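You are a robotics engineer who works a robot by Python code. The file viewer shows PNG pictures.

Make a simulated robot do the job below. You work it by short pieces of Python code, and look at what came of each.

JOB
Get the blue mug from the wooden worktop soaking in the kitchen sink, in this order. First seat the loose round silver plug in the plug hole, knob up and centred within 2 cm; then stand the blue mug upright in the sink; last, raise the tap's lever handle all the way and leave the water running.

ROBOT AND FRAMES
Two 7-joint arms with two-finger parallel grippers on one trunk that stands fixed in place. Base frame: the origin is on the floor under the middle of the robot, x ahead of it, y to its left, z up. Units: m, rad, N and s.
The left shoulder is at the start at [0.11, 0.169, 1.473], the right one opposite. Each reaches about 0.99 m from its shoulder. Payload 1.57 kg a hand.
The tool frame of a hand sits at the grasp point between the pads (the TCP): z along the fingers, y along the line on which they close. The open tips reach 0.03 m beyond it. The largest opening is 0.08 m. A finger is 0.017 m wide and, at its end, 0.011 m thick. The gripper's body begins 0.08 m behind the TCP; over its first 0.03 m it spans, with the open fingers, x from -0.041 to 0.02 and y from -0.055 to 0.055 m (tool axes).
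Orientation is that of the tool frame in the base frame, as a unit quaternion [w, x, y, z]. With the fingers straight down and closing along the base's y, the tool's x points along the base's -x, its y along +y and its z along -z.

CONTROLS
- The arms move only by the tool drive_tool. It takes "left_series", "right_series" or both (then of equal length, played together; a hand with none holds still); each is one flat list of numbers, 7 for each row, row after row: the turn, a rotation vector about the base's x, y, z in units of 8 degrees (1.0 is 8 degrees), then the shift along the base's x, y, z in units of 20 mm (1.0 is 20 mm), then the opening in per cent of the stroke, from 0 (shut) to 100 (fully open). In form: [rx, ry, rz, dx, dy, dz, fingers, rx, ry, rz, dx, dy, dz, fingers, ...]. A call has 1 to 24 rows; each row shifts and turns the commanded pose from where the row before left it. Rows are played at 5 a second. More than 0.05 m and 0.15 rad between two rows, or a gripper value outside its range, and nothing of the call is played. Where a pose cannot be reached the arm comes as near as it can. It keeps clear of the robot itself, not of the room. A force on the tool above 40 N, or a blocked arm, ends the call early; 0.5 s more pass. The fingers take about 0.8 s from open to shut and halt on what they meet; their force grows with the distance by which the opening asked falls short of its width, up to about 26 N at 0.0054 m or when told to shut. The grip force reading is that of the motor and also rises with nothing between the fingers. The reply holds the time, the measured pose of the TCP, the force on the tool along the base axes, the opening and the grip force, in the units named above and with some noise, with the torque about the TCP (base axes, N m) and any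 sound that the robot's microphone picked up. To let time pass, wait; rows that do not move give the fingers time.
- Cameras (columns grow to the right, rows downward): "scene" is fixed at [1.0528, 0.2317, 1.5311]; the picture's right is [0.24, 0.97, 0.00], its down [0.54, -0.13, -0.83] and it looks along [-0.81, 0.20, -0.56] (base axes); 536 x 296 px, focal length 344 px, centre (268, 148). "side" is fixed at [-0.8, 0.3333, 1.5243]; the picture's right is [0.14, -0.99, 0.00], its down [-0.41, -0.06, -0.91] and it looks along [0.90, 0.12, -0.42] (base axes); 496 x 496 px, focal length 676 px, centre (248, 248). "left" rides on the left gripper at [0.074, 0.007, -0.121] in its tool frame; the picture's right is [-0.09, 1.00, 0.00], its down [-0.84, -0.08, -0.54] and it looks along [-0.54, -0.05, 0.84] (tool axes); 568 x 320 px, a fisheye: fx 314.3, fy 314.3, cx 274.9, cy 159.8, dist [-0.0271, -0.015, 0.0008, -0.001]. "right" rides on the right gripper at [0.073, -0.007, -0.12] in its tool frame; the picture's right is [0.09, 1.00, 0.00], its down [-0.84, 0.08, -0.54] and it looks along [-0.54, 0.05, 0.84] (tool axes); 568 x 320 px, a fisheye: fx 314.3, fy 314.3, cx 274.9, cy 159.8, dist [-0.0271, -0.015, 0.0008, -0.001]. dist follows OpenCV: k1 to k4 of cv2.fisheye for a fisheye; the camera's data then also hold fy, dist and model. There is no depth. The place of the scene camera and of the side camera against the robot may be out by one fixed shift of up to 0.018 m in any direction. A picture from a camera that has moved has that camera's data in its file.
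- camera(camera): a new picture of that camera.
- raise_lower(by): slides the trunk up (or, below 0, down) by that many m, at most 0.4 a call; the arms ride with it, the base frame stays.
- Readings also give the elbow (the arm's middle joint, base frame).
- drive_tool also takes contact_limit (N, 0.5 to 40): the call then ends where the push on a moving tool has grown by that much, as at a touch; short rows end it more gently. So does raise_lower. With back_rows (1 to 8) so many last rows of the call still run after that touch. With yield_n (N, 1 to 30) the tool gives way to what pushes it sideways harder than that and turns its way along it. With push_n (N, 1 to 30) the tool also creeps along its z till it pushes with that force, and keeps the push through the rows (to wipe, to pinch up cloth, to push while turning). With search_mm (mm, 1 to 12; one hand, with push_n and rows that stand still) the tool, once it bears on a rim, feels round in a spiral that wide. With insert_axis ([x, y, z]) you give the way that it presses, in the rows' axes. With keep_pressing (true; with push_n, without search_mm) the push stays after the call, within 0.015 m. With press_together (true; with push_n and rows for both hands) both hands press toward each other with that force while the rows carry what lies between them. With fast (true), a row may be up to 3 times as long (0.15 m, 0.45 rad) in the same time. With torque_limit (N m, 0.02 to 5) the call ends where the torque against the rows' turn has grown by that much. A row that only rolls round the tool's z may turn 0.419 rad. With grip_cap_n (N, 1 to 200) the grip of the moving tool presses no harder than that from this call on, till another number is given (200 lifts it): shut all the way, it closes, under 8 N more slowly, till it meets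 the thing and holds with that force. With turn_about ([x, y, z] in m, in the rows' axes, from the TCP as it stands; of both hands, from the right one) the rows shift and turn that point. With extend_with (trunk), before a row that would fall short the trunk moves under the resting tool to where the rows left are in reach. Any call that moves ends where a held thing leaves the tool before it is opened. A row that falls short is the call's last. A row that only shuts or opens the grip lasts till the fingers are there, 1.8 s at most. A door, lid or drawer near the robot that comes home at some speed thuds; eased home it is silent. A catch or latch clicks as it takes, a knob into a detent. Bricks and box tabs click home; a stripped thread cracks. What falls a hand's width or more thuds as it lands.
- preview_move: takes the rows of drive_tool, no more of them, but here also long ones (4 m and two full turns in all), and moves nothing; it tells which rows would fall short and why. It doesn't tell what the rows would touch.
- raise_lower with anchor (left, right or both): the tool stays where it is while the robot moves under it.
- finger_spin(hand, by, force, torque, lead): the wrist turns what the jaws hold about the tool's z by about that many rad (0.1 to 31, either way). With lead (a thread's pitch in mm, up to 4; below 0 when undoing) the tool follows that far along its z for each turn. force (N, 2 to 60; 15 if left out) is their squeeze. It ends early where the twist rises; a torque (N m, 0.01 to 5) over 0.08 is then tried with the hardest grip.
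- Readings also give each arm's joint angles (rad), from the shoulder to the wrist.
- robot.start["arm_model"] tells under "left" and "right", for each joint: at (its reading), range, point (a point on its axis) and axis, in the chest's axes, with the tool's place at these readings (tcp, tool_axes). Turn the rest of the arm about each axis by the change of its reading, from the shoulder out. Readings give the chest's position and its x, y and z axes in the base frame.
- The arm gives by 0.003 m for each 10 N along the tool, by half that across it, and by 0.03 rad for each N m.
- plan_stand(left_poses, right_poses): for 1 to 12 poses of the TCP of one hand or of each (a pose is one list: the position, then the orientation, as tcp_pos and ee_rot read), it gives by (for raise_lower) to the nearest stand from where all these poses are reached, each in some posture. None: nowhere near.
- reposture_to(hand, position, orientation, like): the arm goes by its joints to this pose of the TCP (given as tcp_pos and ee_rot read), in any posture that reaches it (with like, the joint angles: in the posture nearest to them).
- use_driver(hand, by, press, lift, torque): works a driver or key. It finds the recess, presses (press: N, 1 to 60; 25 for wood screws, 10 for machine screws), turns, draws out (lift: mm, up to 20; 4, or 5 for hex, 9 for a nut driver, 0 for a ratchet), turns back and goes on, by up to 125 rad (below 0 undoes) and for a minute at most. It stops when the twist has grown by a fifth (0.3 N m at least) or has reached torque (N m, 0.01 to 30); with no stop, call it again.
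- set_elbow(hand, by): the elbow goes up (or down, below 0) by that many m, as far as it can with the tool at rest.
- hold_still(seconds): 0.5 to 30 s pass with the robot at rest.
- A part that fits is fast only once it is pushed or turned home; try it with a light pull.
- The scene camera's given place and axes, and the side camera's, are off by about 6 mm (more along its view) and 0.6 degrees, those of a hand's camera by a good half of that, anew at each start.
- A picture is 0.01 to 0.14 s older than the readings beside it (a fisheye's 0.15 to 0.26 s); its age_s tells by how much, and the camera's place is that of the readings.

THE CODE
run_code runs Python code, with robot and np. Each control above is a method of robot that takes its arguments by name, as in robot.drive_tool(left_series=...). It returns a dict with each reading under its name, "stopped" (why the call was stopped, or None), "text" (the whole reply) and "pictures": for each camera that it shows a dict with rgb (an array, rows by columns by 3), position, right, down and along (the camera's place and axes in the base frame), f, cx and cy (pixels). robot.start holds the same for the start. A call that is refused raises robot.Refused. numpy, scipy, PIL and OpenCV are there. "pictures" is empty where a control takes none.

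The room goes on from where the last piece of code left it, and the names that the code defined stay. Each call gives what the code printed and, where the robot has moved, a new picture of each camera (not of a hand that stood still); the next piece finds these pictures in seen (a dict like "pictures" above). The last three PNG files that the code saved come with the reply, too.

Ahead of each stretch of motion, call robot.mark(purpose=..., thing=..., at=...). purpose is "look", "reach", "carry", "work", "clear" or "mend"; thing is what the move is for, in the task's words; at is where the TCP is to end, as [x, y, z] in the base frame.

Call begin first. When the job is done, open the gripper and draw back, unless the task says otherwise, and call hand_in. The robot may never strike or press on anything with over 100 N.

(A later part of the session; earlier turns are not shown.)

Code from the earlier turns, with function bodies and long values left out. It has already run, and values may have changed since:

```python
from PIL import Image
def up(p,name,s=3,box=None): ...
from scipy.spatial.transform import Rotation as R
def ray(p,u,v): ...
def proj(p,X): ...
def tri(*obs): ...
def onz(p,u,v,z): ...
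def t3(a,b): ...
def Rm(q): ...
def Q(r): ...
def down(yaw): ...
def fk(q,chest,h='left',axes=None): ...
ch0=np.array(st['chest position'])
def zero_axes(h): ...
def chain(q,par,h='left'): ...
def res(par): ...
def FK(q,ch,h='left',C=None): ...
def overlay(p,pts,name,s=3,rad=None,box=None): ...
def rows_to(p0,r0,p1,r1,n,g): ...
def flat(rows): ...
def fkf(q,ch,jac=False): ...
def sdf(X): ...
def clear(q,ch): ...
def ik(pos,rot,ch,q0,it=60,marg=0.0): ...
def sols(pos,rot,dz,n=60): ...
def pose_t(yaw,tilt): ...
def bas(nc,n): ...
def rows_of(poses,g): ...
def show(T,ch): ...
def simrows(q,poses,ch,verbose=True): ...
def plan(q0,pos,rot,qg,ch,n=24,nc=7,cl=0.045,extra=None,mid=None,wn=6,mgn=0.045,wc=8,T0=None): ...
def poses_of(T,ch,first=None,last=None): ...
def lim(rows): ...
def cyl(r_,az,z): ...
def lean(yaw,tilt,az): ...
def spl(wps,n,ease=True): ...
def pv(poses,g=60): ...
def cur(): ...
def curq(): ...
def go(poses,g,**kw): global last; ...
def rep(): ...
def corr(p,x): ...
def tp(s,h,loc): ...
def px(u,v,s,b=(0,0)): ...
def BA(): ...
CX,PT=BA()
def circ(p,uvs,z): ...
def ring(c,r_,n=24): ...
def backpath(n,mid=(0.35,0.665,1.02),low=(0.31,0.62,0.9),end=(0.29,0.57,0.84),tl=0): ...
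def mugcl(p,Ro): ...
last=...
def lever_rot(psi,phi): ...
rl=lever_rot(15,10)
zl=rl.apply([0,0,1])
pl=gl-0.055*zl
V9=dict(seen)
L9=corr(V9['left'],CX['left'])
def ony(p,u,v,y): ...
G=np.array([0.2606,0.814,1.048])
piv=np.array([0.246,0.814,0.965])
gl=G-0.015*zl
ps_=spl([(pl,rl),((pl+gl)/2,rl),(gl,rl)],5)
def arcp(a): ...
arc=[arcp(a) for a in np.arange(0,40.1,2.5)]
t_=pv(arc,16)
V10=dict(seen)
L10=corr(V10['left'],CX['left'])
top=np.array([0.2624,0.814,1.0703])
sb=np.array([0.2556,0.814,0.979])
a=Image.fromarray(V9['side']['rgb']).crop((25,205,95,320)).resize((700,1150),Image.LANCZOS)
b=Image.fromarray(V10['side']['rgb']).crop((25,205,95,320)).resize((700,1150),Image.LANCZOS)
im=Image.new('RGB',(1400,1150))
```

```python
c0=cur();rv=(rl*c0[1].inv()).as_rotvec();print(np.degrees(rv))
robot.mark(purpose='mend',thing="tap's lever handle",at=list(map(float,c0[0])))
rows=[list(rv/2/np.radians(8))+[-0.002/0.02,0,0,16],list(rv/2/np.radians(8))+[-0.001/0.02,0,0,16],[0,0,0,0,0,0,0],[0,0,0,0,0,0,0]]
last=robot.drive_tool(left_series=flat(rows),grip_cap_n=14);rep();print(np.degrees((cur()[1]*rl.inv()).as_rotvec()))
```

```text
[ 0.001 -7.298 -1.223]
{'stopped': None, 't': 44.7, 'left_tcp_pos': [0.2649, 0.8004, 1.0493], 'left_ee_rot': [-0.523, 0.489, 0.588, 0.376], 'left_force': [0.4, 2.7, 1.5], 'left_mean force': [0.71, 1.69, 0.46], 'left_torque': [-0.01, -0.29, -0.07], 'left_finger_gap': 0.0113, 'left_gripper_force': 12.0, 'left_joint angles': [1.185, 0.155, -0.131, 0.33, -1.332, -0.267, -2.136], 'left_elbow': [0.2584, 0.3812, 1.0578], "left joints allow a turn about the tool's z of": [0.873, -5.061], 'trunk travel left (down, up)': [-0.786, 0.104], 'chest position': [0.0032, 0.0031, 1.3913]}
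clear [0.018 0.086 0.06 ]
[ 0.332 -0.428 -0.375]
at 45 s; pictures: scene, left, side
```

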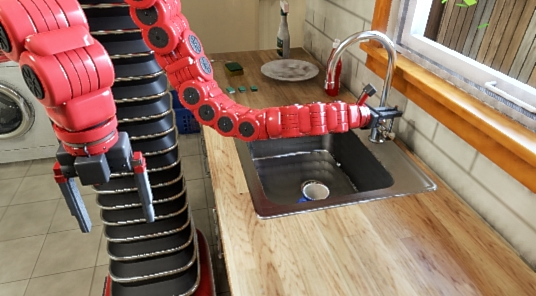

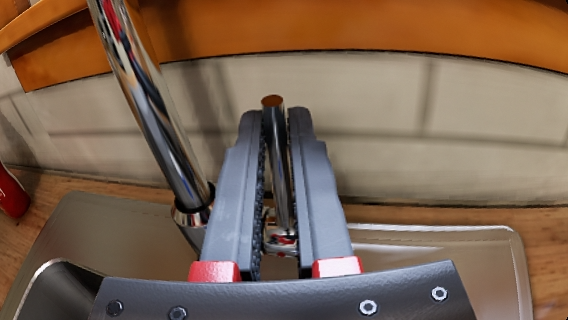

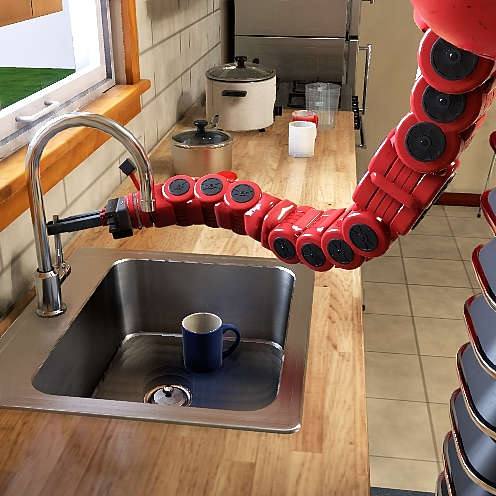

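```python
c0=cur();Gc=c0[0]+c0[1].apply([0,0,0.015]);hub=np.array([Gc[0],0.814,0.965]);print(Gc)
def lrot(psi,phi,d):
    z=np.array([-np.sin(np.radians(psi))*np.cos(np.radians(phi)),np.cos(np.radians(psi))*np.cos(np.radians(phi)),-np.sin(np.radians(phi))])
    y=np.cross(z,d);y/=np.linalg.norm(y);return R.from_matrix(np.c_[np.cross(y,z),y,z])
def arcx(a):
    Rx=R.from_euler('x',a,degrees=True);k=min(abs(a)/45,1)
    d=Rx.apply([0.075*max(0,1-abs(a)/15),0,1]);r=lrot(15*(1-k),10*(1-k),d)
    return hub+Rx.apply(Gc-hub)-r.apply([0,0,0.015]),r
arc=[c0]+[arcx(a) for a in np.arange(3,45.1,3)]
T=simrows(curq()[0],arc,ch0);t_=pv(arc,0);print(t_);assert t_=='every row is in reach'
assert np.array([[c.min() for c in clear(q,ch0)] for q in T]).min()>0.012
robot.mark(purpose='work',thing="tap's lever handle",at=list(map(float,arc[-1][0])))
go(arc,0,contact_limit=9)
def lang():
    g=cur()[0]+cur()[1].apply([0,0,0.015])-hub;return np.degrees(np.arctan2(-g[1],g[2])),np.hypot(g[1],g[2]),g[0]
print(lang());print([l for l in last['text'].split('\n') if not l.startswith(('left','right','chest'))])
```

```text
[0.261 0.815 1.047]
[ 1.181  0.154 -0.13   0.331 -1.336 -0.264 -2.111] 0.000 [0.265 0.796 1.049] [0.021 0.086 0.063]
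[ 1.183  0.145 -0.13   0.339 -1.335 -0.255 -2.096] 0.000 [0.265 0.792 1.049] [0.022 0.082 0.068]
[ 1.184  0.135 -0.13   0.346 -1.333 -0.246 -2.079] 0.000 [0.264 0.787 1.048] [0.024 0.078 0.072]
[ 1.186  0.127 -0.13   0.352 -1.332 -0.236 -2.061] 0.000 [0.264 0.783 1.047] [0.025 0.074 0.077]
[ 1.188  0.118 -0.129  0.358 -1.331 -0.226 -2.042] 0.000 [0.264 0.779 1.046] [0.027 0.07  0.081]
[ 1.19   0.11  -0.127  0.364 -1.33  -0.217 -2.037] 0.000 [0.264 0.775 1.045] [0.029 0.066 0.085]
[ 1.191  0.102 -0.124  0.368 -1.33  -0.207 -2.031] 0.000 [0.263 0.771 1.043] [0.03  0.062 0.09 ]
[ 1.192  0.094 -0.12   0.373 -1.332 -0.197 -2.022] 0.000 [0.263 0.767 1.041] [0.032 0.059 0.094]
[ 1.192  0.087 -0.115  0.376 -1.335 -0.188 -2.011] 0.000 [0.263 0.763 1.039] [0.034 0.055 0.098]
[ 1.192  0.08  -0.109  0.379 -1.34  -0.178 -1.997] 0.000 [0.262 0.759 1.037] [0.037 0.051 0.103]
[ 1.191  0.073 -0.102  0.381 -1.348 -0.169 -1.979] 0.000 [0.262 0.755 1.035] [0.039 0.048 0.107]
[ 1.19   0.067 -0.093  0.382 -1.359 -0.16  -1.957] 0.000 [0.262 0.752 1.032] [0.038 0.044 0.11 ]
[ 1.186  0.061 -0.083  0.383 -1.375 -0.152 -1.93 ] 0.000 [0.262 0.748 1.029] [0.037 0.041 0.114]
[ 1.181  0.056 -0.071  0.383 -1.396 -0.145 -1.895] 0.000 [0.261 0.745 1.026] [0.037 0.037 0.118]
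[ 1.173  0.051 -0.056  0.383 -1.422 -0.139 -1.854] 0.000 [0.261 0.742 1.023] [0.037 0.034 0.121]
every row is in reach
{'stopped': None, 't': 48.4, 'left_tcp_pos': [0.261, 0.744, 1.0256], 'left_ee_rot': [0.505, -0.502, -0.498, -0.495], 'left_force': [2.1, 3.9, 8.8], 'left_torque': [0.08, 0.27, 0.22], 'left_finger_gap': 0.0123, 'left_gripper_force': 14.5, 'left_joint angles': [1.187, 0.049, -0.066, 0.384, -1.436, -0.136, -1.871], 'left_elbow': [0.198, 0.311, 1.0034], "left joints allow a turn about the tool's z of": [1.745, -4.887], 'trunk travel left (down, up)': [-0.786, 0.104], 'chest position': [0.0035, 0.0009, 1.3915]}
clear [0.037 0.034 0.122]
(np.float64(42.22643757147596), np.float64(0.08183804769371548), np.float64(-0.00027934133000917516))
['t: 48.4', 'trunk travel left (down, up): [-0.786, 0.104]']
at 48 s; pictures: scene, left, side
```

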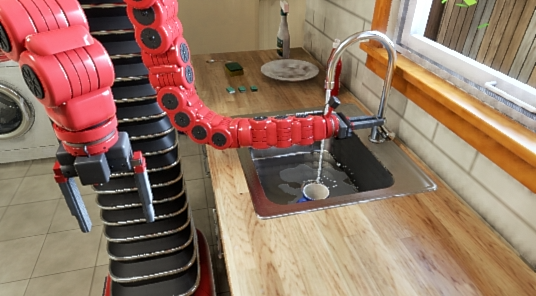

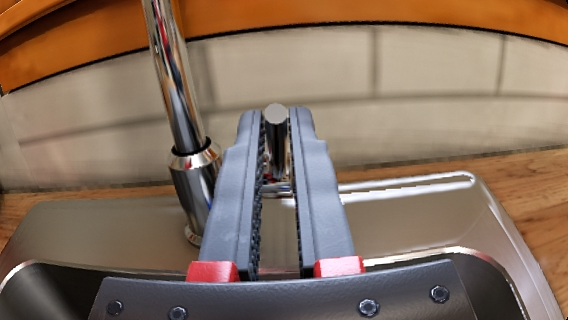

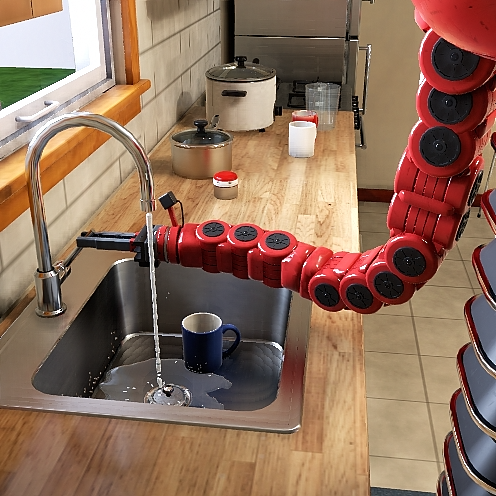

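```python
V11=dict(seen)
tp_=np.array([0.2624,0.814,1.0695])
overlay(corr(V11['side'],CX['side']),[hub+R.from_euler('x',a,degrees=True).apply(tp_-hub)*s for a in (30,35,40,45,50) for s in (0.4,0.6,1)],'a.png',12,None,(40,215,130,290))
overlay(corr(V11['left'],CX['left']),[hub+R.from_euler('x',a,degrees=True).apply(tp_-hub) for a in (30,35,40,45,50)],'b.png',7,None,(210,70,340,210))
```

```text
at 48 s; pictures: a.png, b.png
```

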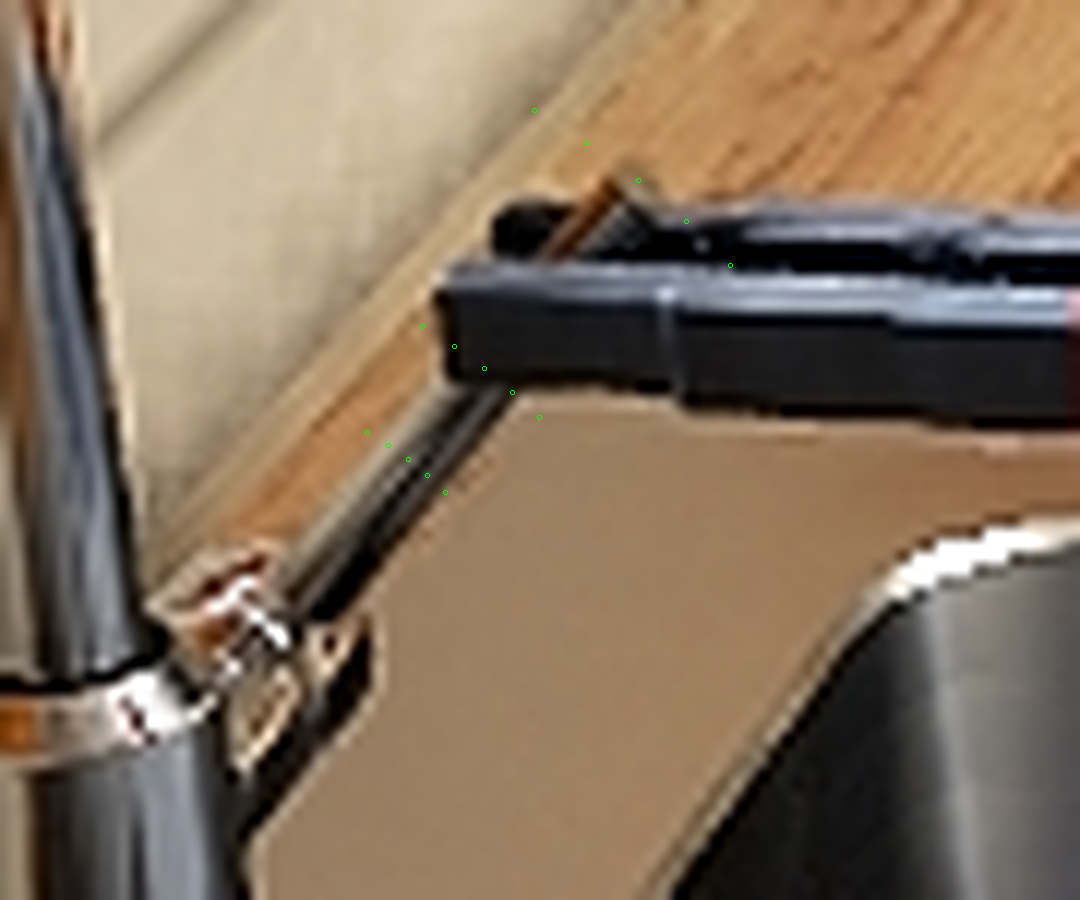

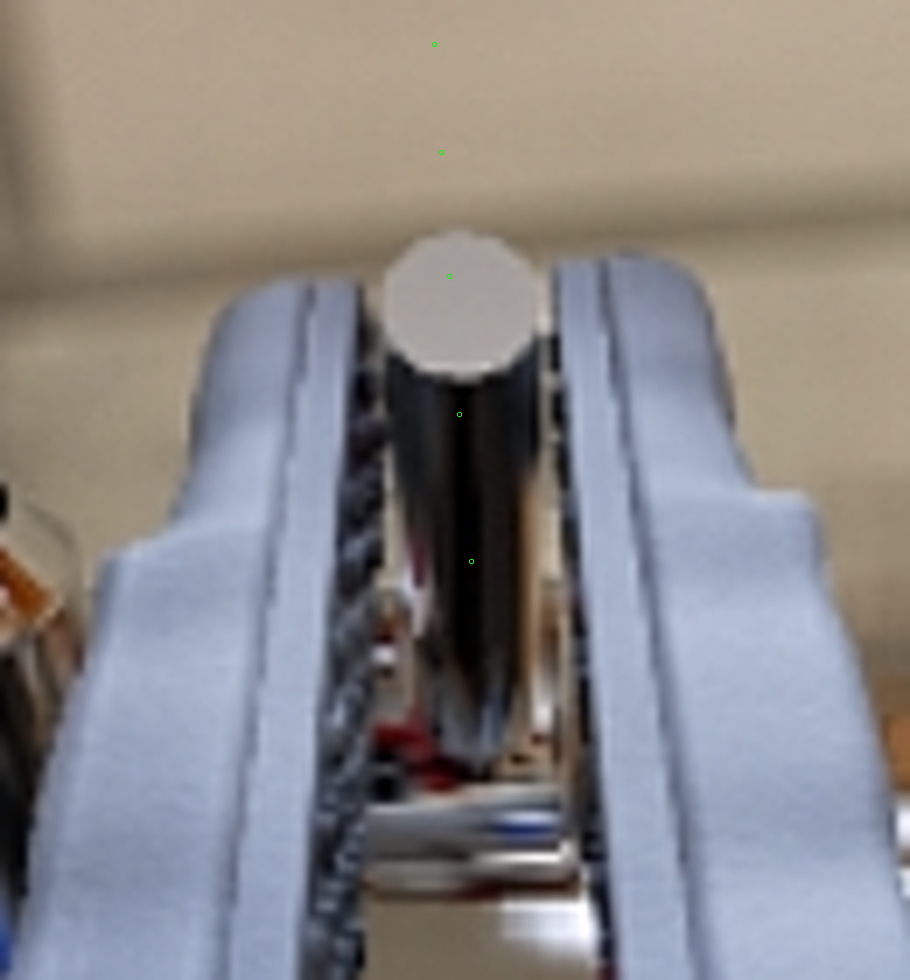

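```python
arc=[arcx(a) for a in np.arange(45,55.1,1.25)]
T=simrows(curq()[0],arc,ch0,False);print(np.array([[c.min() for c in clear(q,ch0)] for q in T]).min(0))
robot.mark(purpose='work',thing="tap's lever handle",at=list(map(float,arc[-1][0])))
go(arc,0,contact_limit=4.5);print(lang())
c=robot.camera(camera='side')['pictures']['side']
overlay(corr(c,CX['side']),[hub+R.from_euler('x',a,degrees=True).apply(tp_-hub)*s for a in (30,35,40,45,50) for s in (0.4,0.6,1)],'a.png',12,None,(40,215,130,290))
```

```text
[0.038 0.029 0.123]
{'stopped': "stopped in row 3 (left hand): the force on the tool changed by as much as was asked; the commanded pose now lies on the row's line, as far along as the tool got", 't': 49.8, 'left_tcp_pos': [0.2611, 0.7439, 1.0254], 'left_ee_rot': [0.508, -0.502, -0.495, -0.494], 'left_force': [-0.2, -0.1, 0.2], 'left_torque': [0.21, 0.31, 0.15], 'left_finger_gap': 0.0122, 'left_gripper_force': 14.3, 'left_joint angles': [1.173, 0.049, -0.058, 0.384, -1.45, -0.141, -1.848], 'left_elbow': [0.196, 0.3111, 1.0021], "left joints allow a turn about the tool's z of": [1.745, -4.887], 'trunk travel left (down, up)': [-0.786, 0.104], 'chest position': [0.0035, 0.0017, 1.3909], 'stopped in row 3 (left hand)': "the force on the tool changed by as much as was asked; the commanded pose now lies on the row's line, as far along as the tool got"}
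clear [0.038 0.033 0.122]
(np.float64(42.33704079809668), np.float64(0.08181340765971995), np.float64(-0.00019359735215535023))
at 50 s; pictures: scene, left, side, a.png
```

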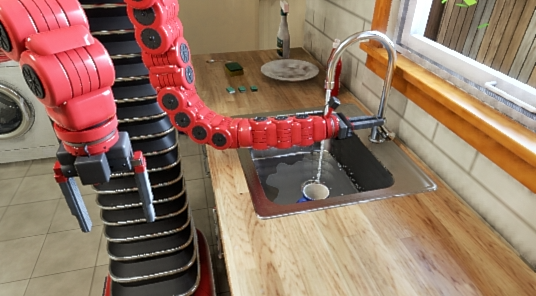

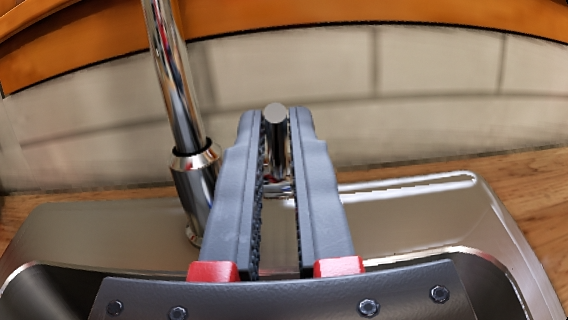

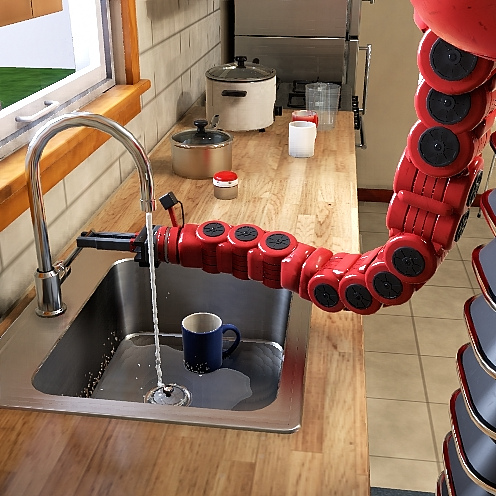

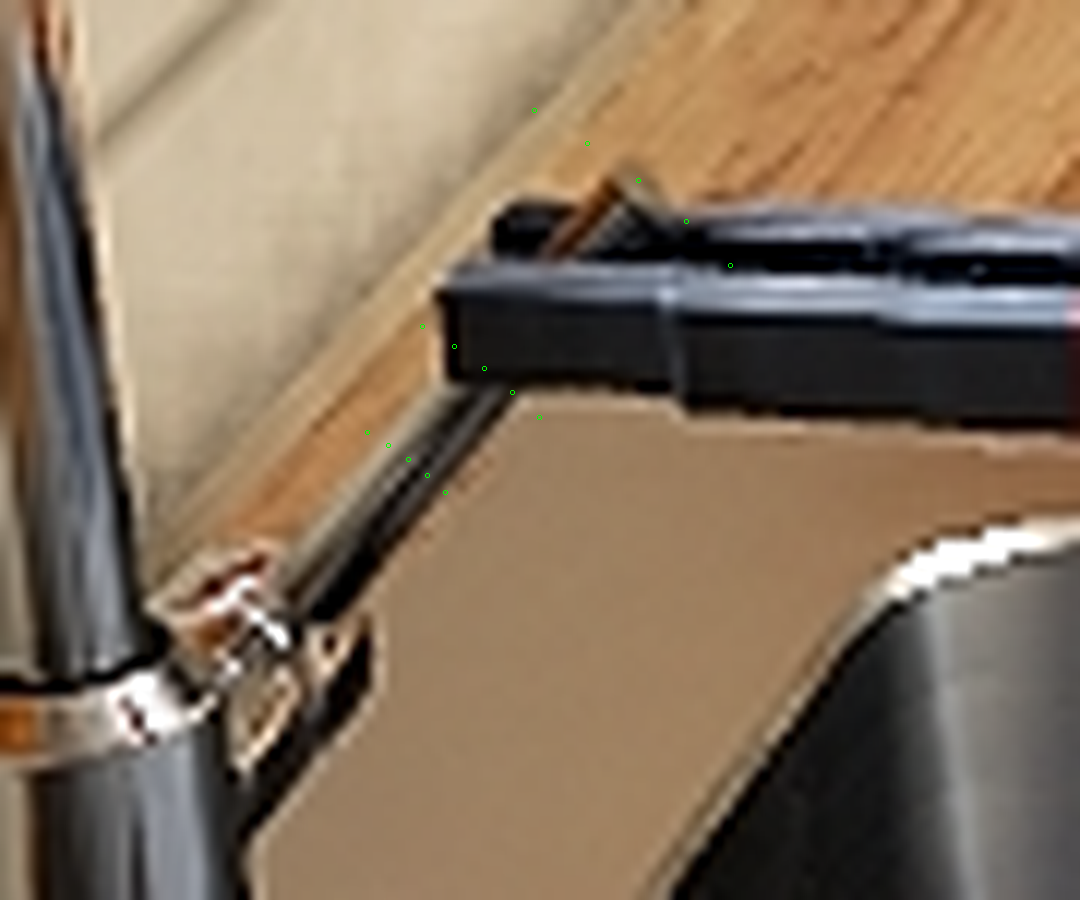

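```python
c0=cur();zz=[0,0,1]
pe=np.array([0.37,0.65,1.09])
ps_=spl([c0,(np.array([0.263,0.722,1.04]),lrot(4,2,zz)),(np.array([0.275,0.695,1.058]),lrot(7,6,zz)),(pe,lrot(0,20,zz))],11)
T=simrows(curq()[0],ps_,ch0);t_=pv(ps_,40);print(t_);assert t_=='every row is in reach'
assert np.array([[c.min() for c in clear(q,ch0)] for q in T]).min()>0.025
robot.mark(purpose='clear',thing="tap's lever handle",at=list(map(float,pe)))
go([c0]+ps_,[38]*8+[55,75,100,100],grip_cap_n=200)
c=robot.camera(camera='side')['pictures']['side']
overlay(corr(c,CX['side']),[hub+R.from_euler('x',a,degrees=True).apply(tp_-hub)*s for a in (30,35,40,45,50) for s in (0.4,0.6,1)],'a.png',12,None,(40,215,130,290));up(c,'b.png',4,(0,180,330,440))
```

```text
[ 1.177  0.049 -0.08   0.39  -1.42  -0.147 -1.924] 0.000 [0.261 0.738 1.029] [0.041 0.037 0.124]
[ 1.168  0.041 -0.118  0.411 -1.378 -0.164 -2.043] 0.000 [0.262 0.726 1.037] [0.048 0.041 0.135]
[ 1.134  0.034 -0.158  0.435 -1.341 -0.19  -2.173] 0.000 [0.266 0.712 1.047] [0.05  0.049 0.146]
[ 1.084  0.031 -0.191  0.456 -1.319 -0.219 -2.286] 0.000 [0.273 0.698 1.056] [0.049 0.057 0.152]
[ 1.032  0.033 -0.218  0.473 -1.304 -0.244 -2.382] 0.000 [0.284 0.686 1.064] [0.053 0.067 0.159]
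[ 0.985  0.038 -0.241  0.486 -1.288 -0.266 -2.468] 0.000 [0.297 0.676 1.071] [0.061 0.076 0.166]
[ 0.944  0.045 -0.262  0.496 -1.269 -0.285 -2.547] 0.000 [0.312 0.668 1.077] [0.072 0.085 0.172]
[ 0.91   0.054 -0.28   0.503 -1.247 -0.303 -2.622] 0.000 [0.329 0.662 1.081] [0.084 0.095 0.177]
[ 0.882  0.065 -0.296  0.507 -1.223 -0.319 -2.691] 0.000 [0.347 0.656 1.085] [0.097 0.105 0.182]
[ 0.864  0.074 -0.307  0.509 -1.203 -0.333 -2.742] 0.000 [0.362 0.652 1.089] [0.108 0.111 0.186]
[ 0.856  0.079 -0.313  0.51  -1.194 -0.339 -2.765] 0.000 [0.37 0.65 1.09] [0.113 0.114 0.187]
every row is in reach
{'stopped': None, 't': 57.9, 'left_tcp_pos': [0.3709, 0.6495, 1.0889], 'left_ee_rot': [-0.398, 0.579, 0.584, 0.406], 'left_force': [0.0, 0.3, -0.4], 'left_torque': [-0.04, -0.02, -0.02], 'left_finger_gap': 0.0795, 'left_gripper_force': 0.0, 'left_joint angles': [0.838, 0.075, -0.288, 0.518, -1.145, -0.351, -2.759], 'left_elbow': [0.3092, 0.2523, 1.0842], "left joints allow a turn about the tool's z of": [1.222, -5.76], 'trunk travel left (down, up)': [-0.786, 0.104], 'chest position': [0.0044, 0.0023, 1.3916]}
clear [0.111 0.108 0.189]
at 58 s; pictures: scene, left, side, a.png, b.png
```

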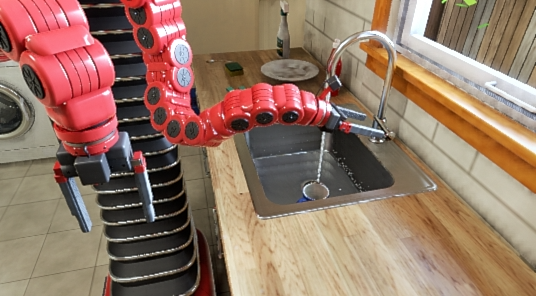

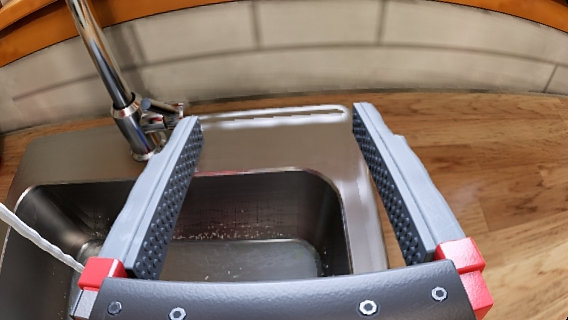

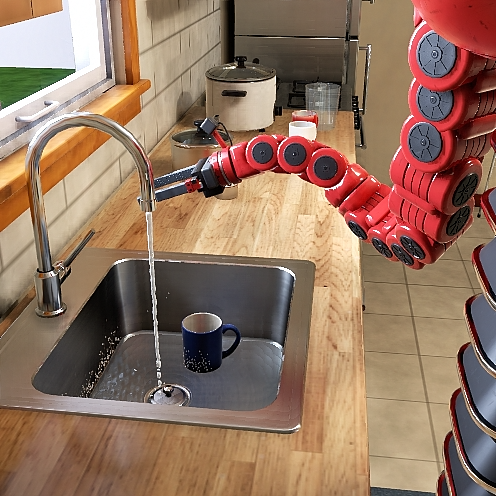

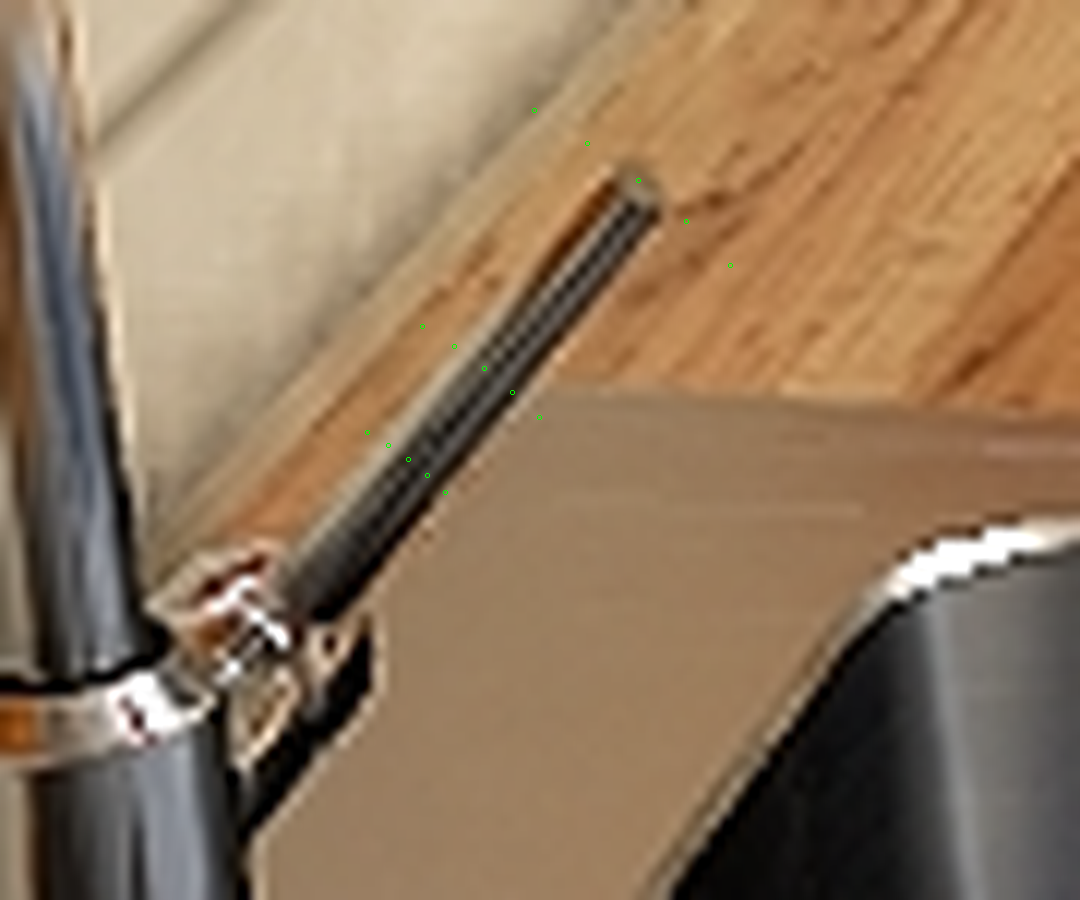

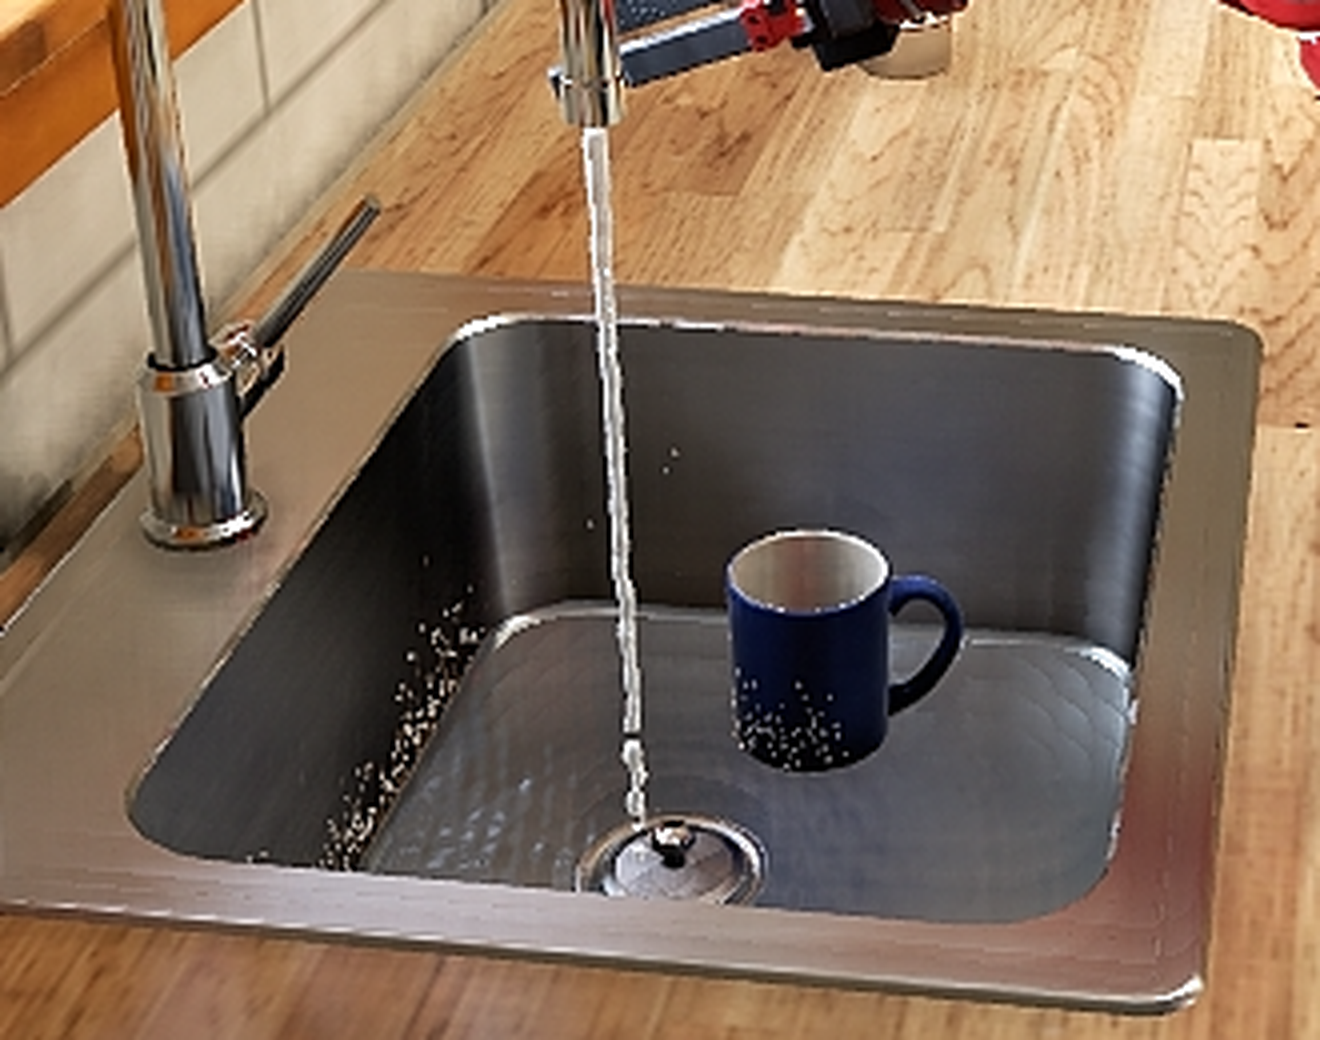

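Request:
hand_in()

```text
Handed in.
```

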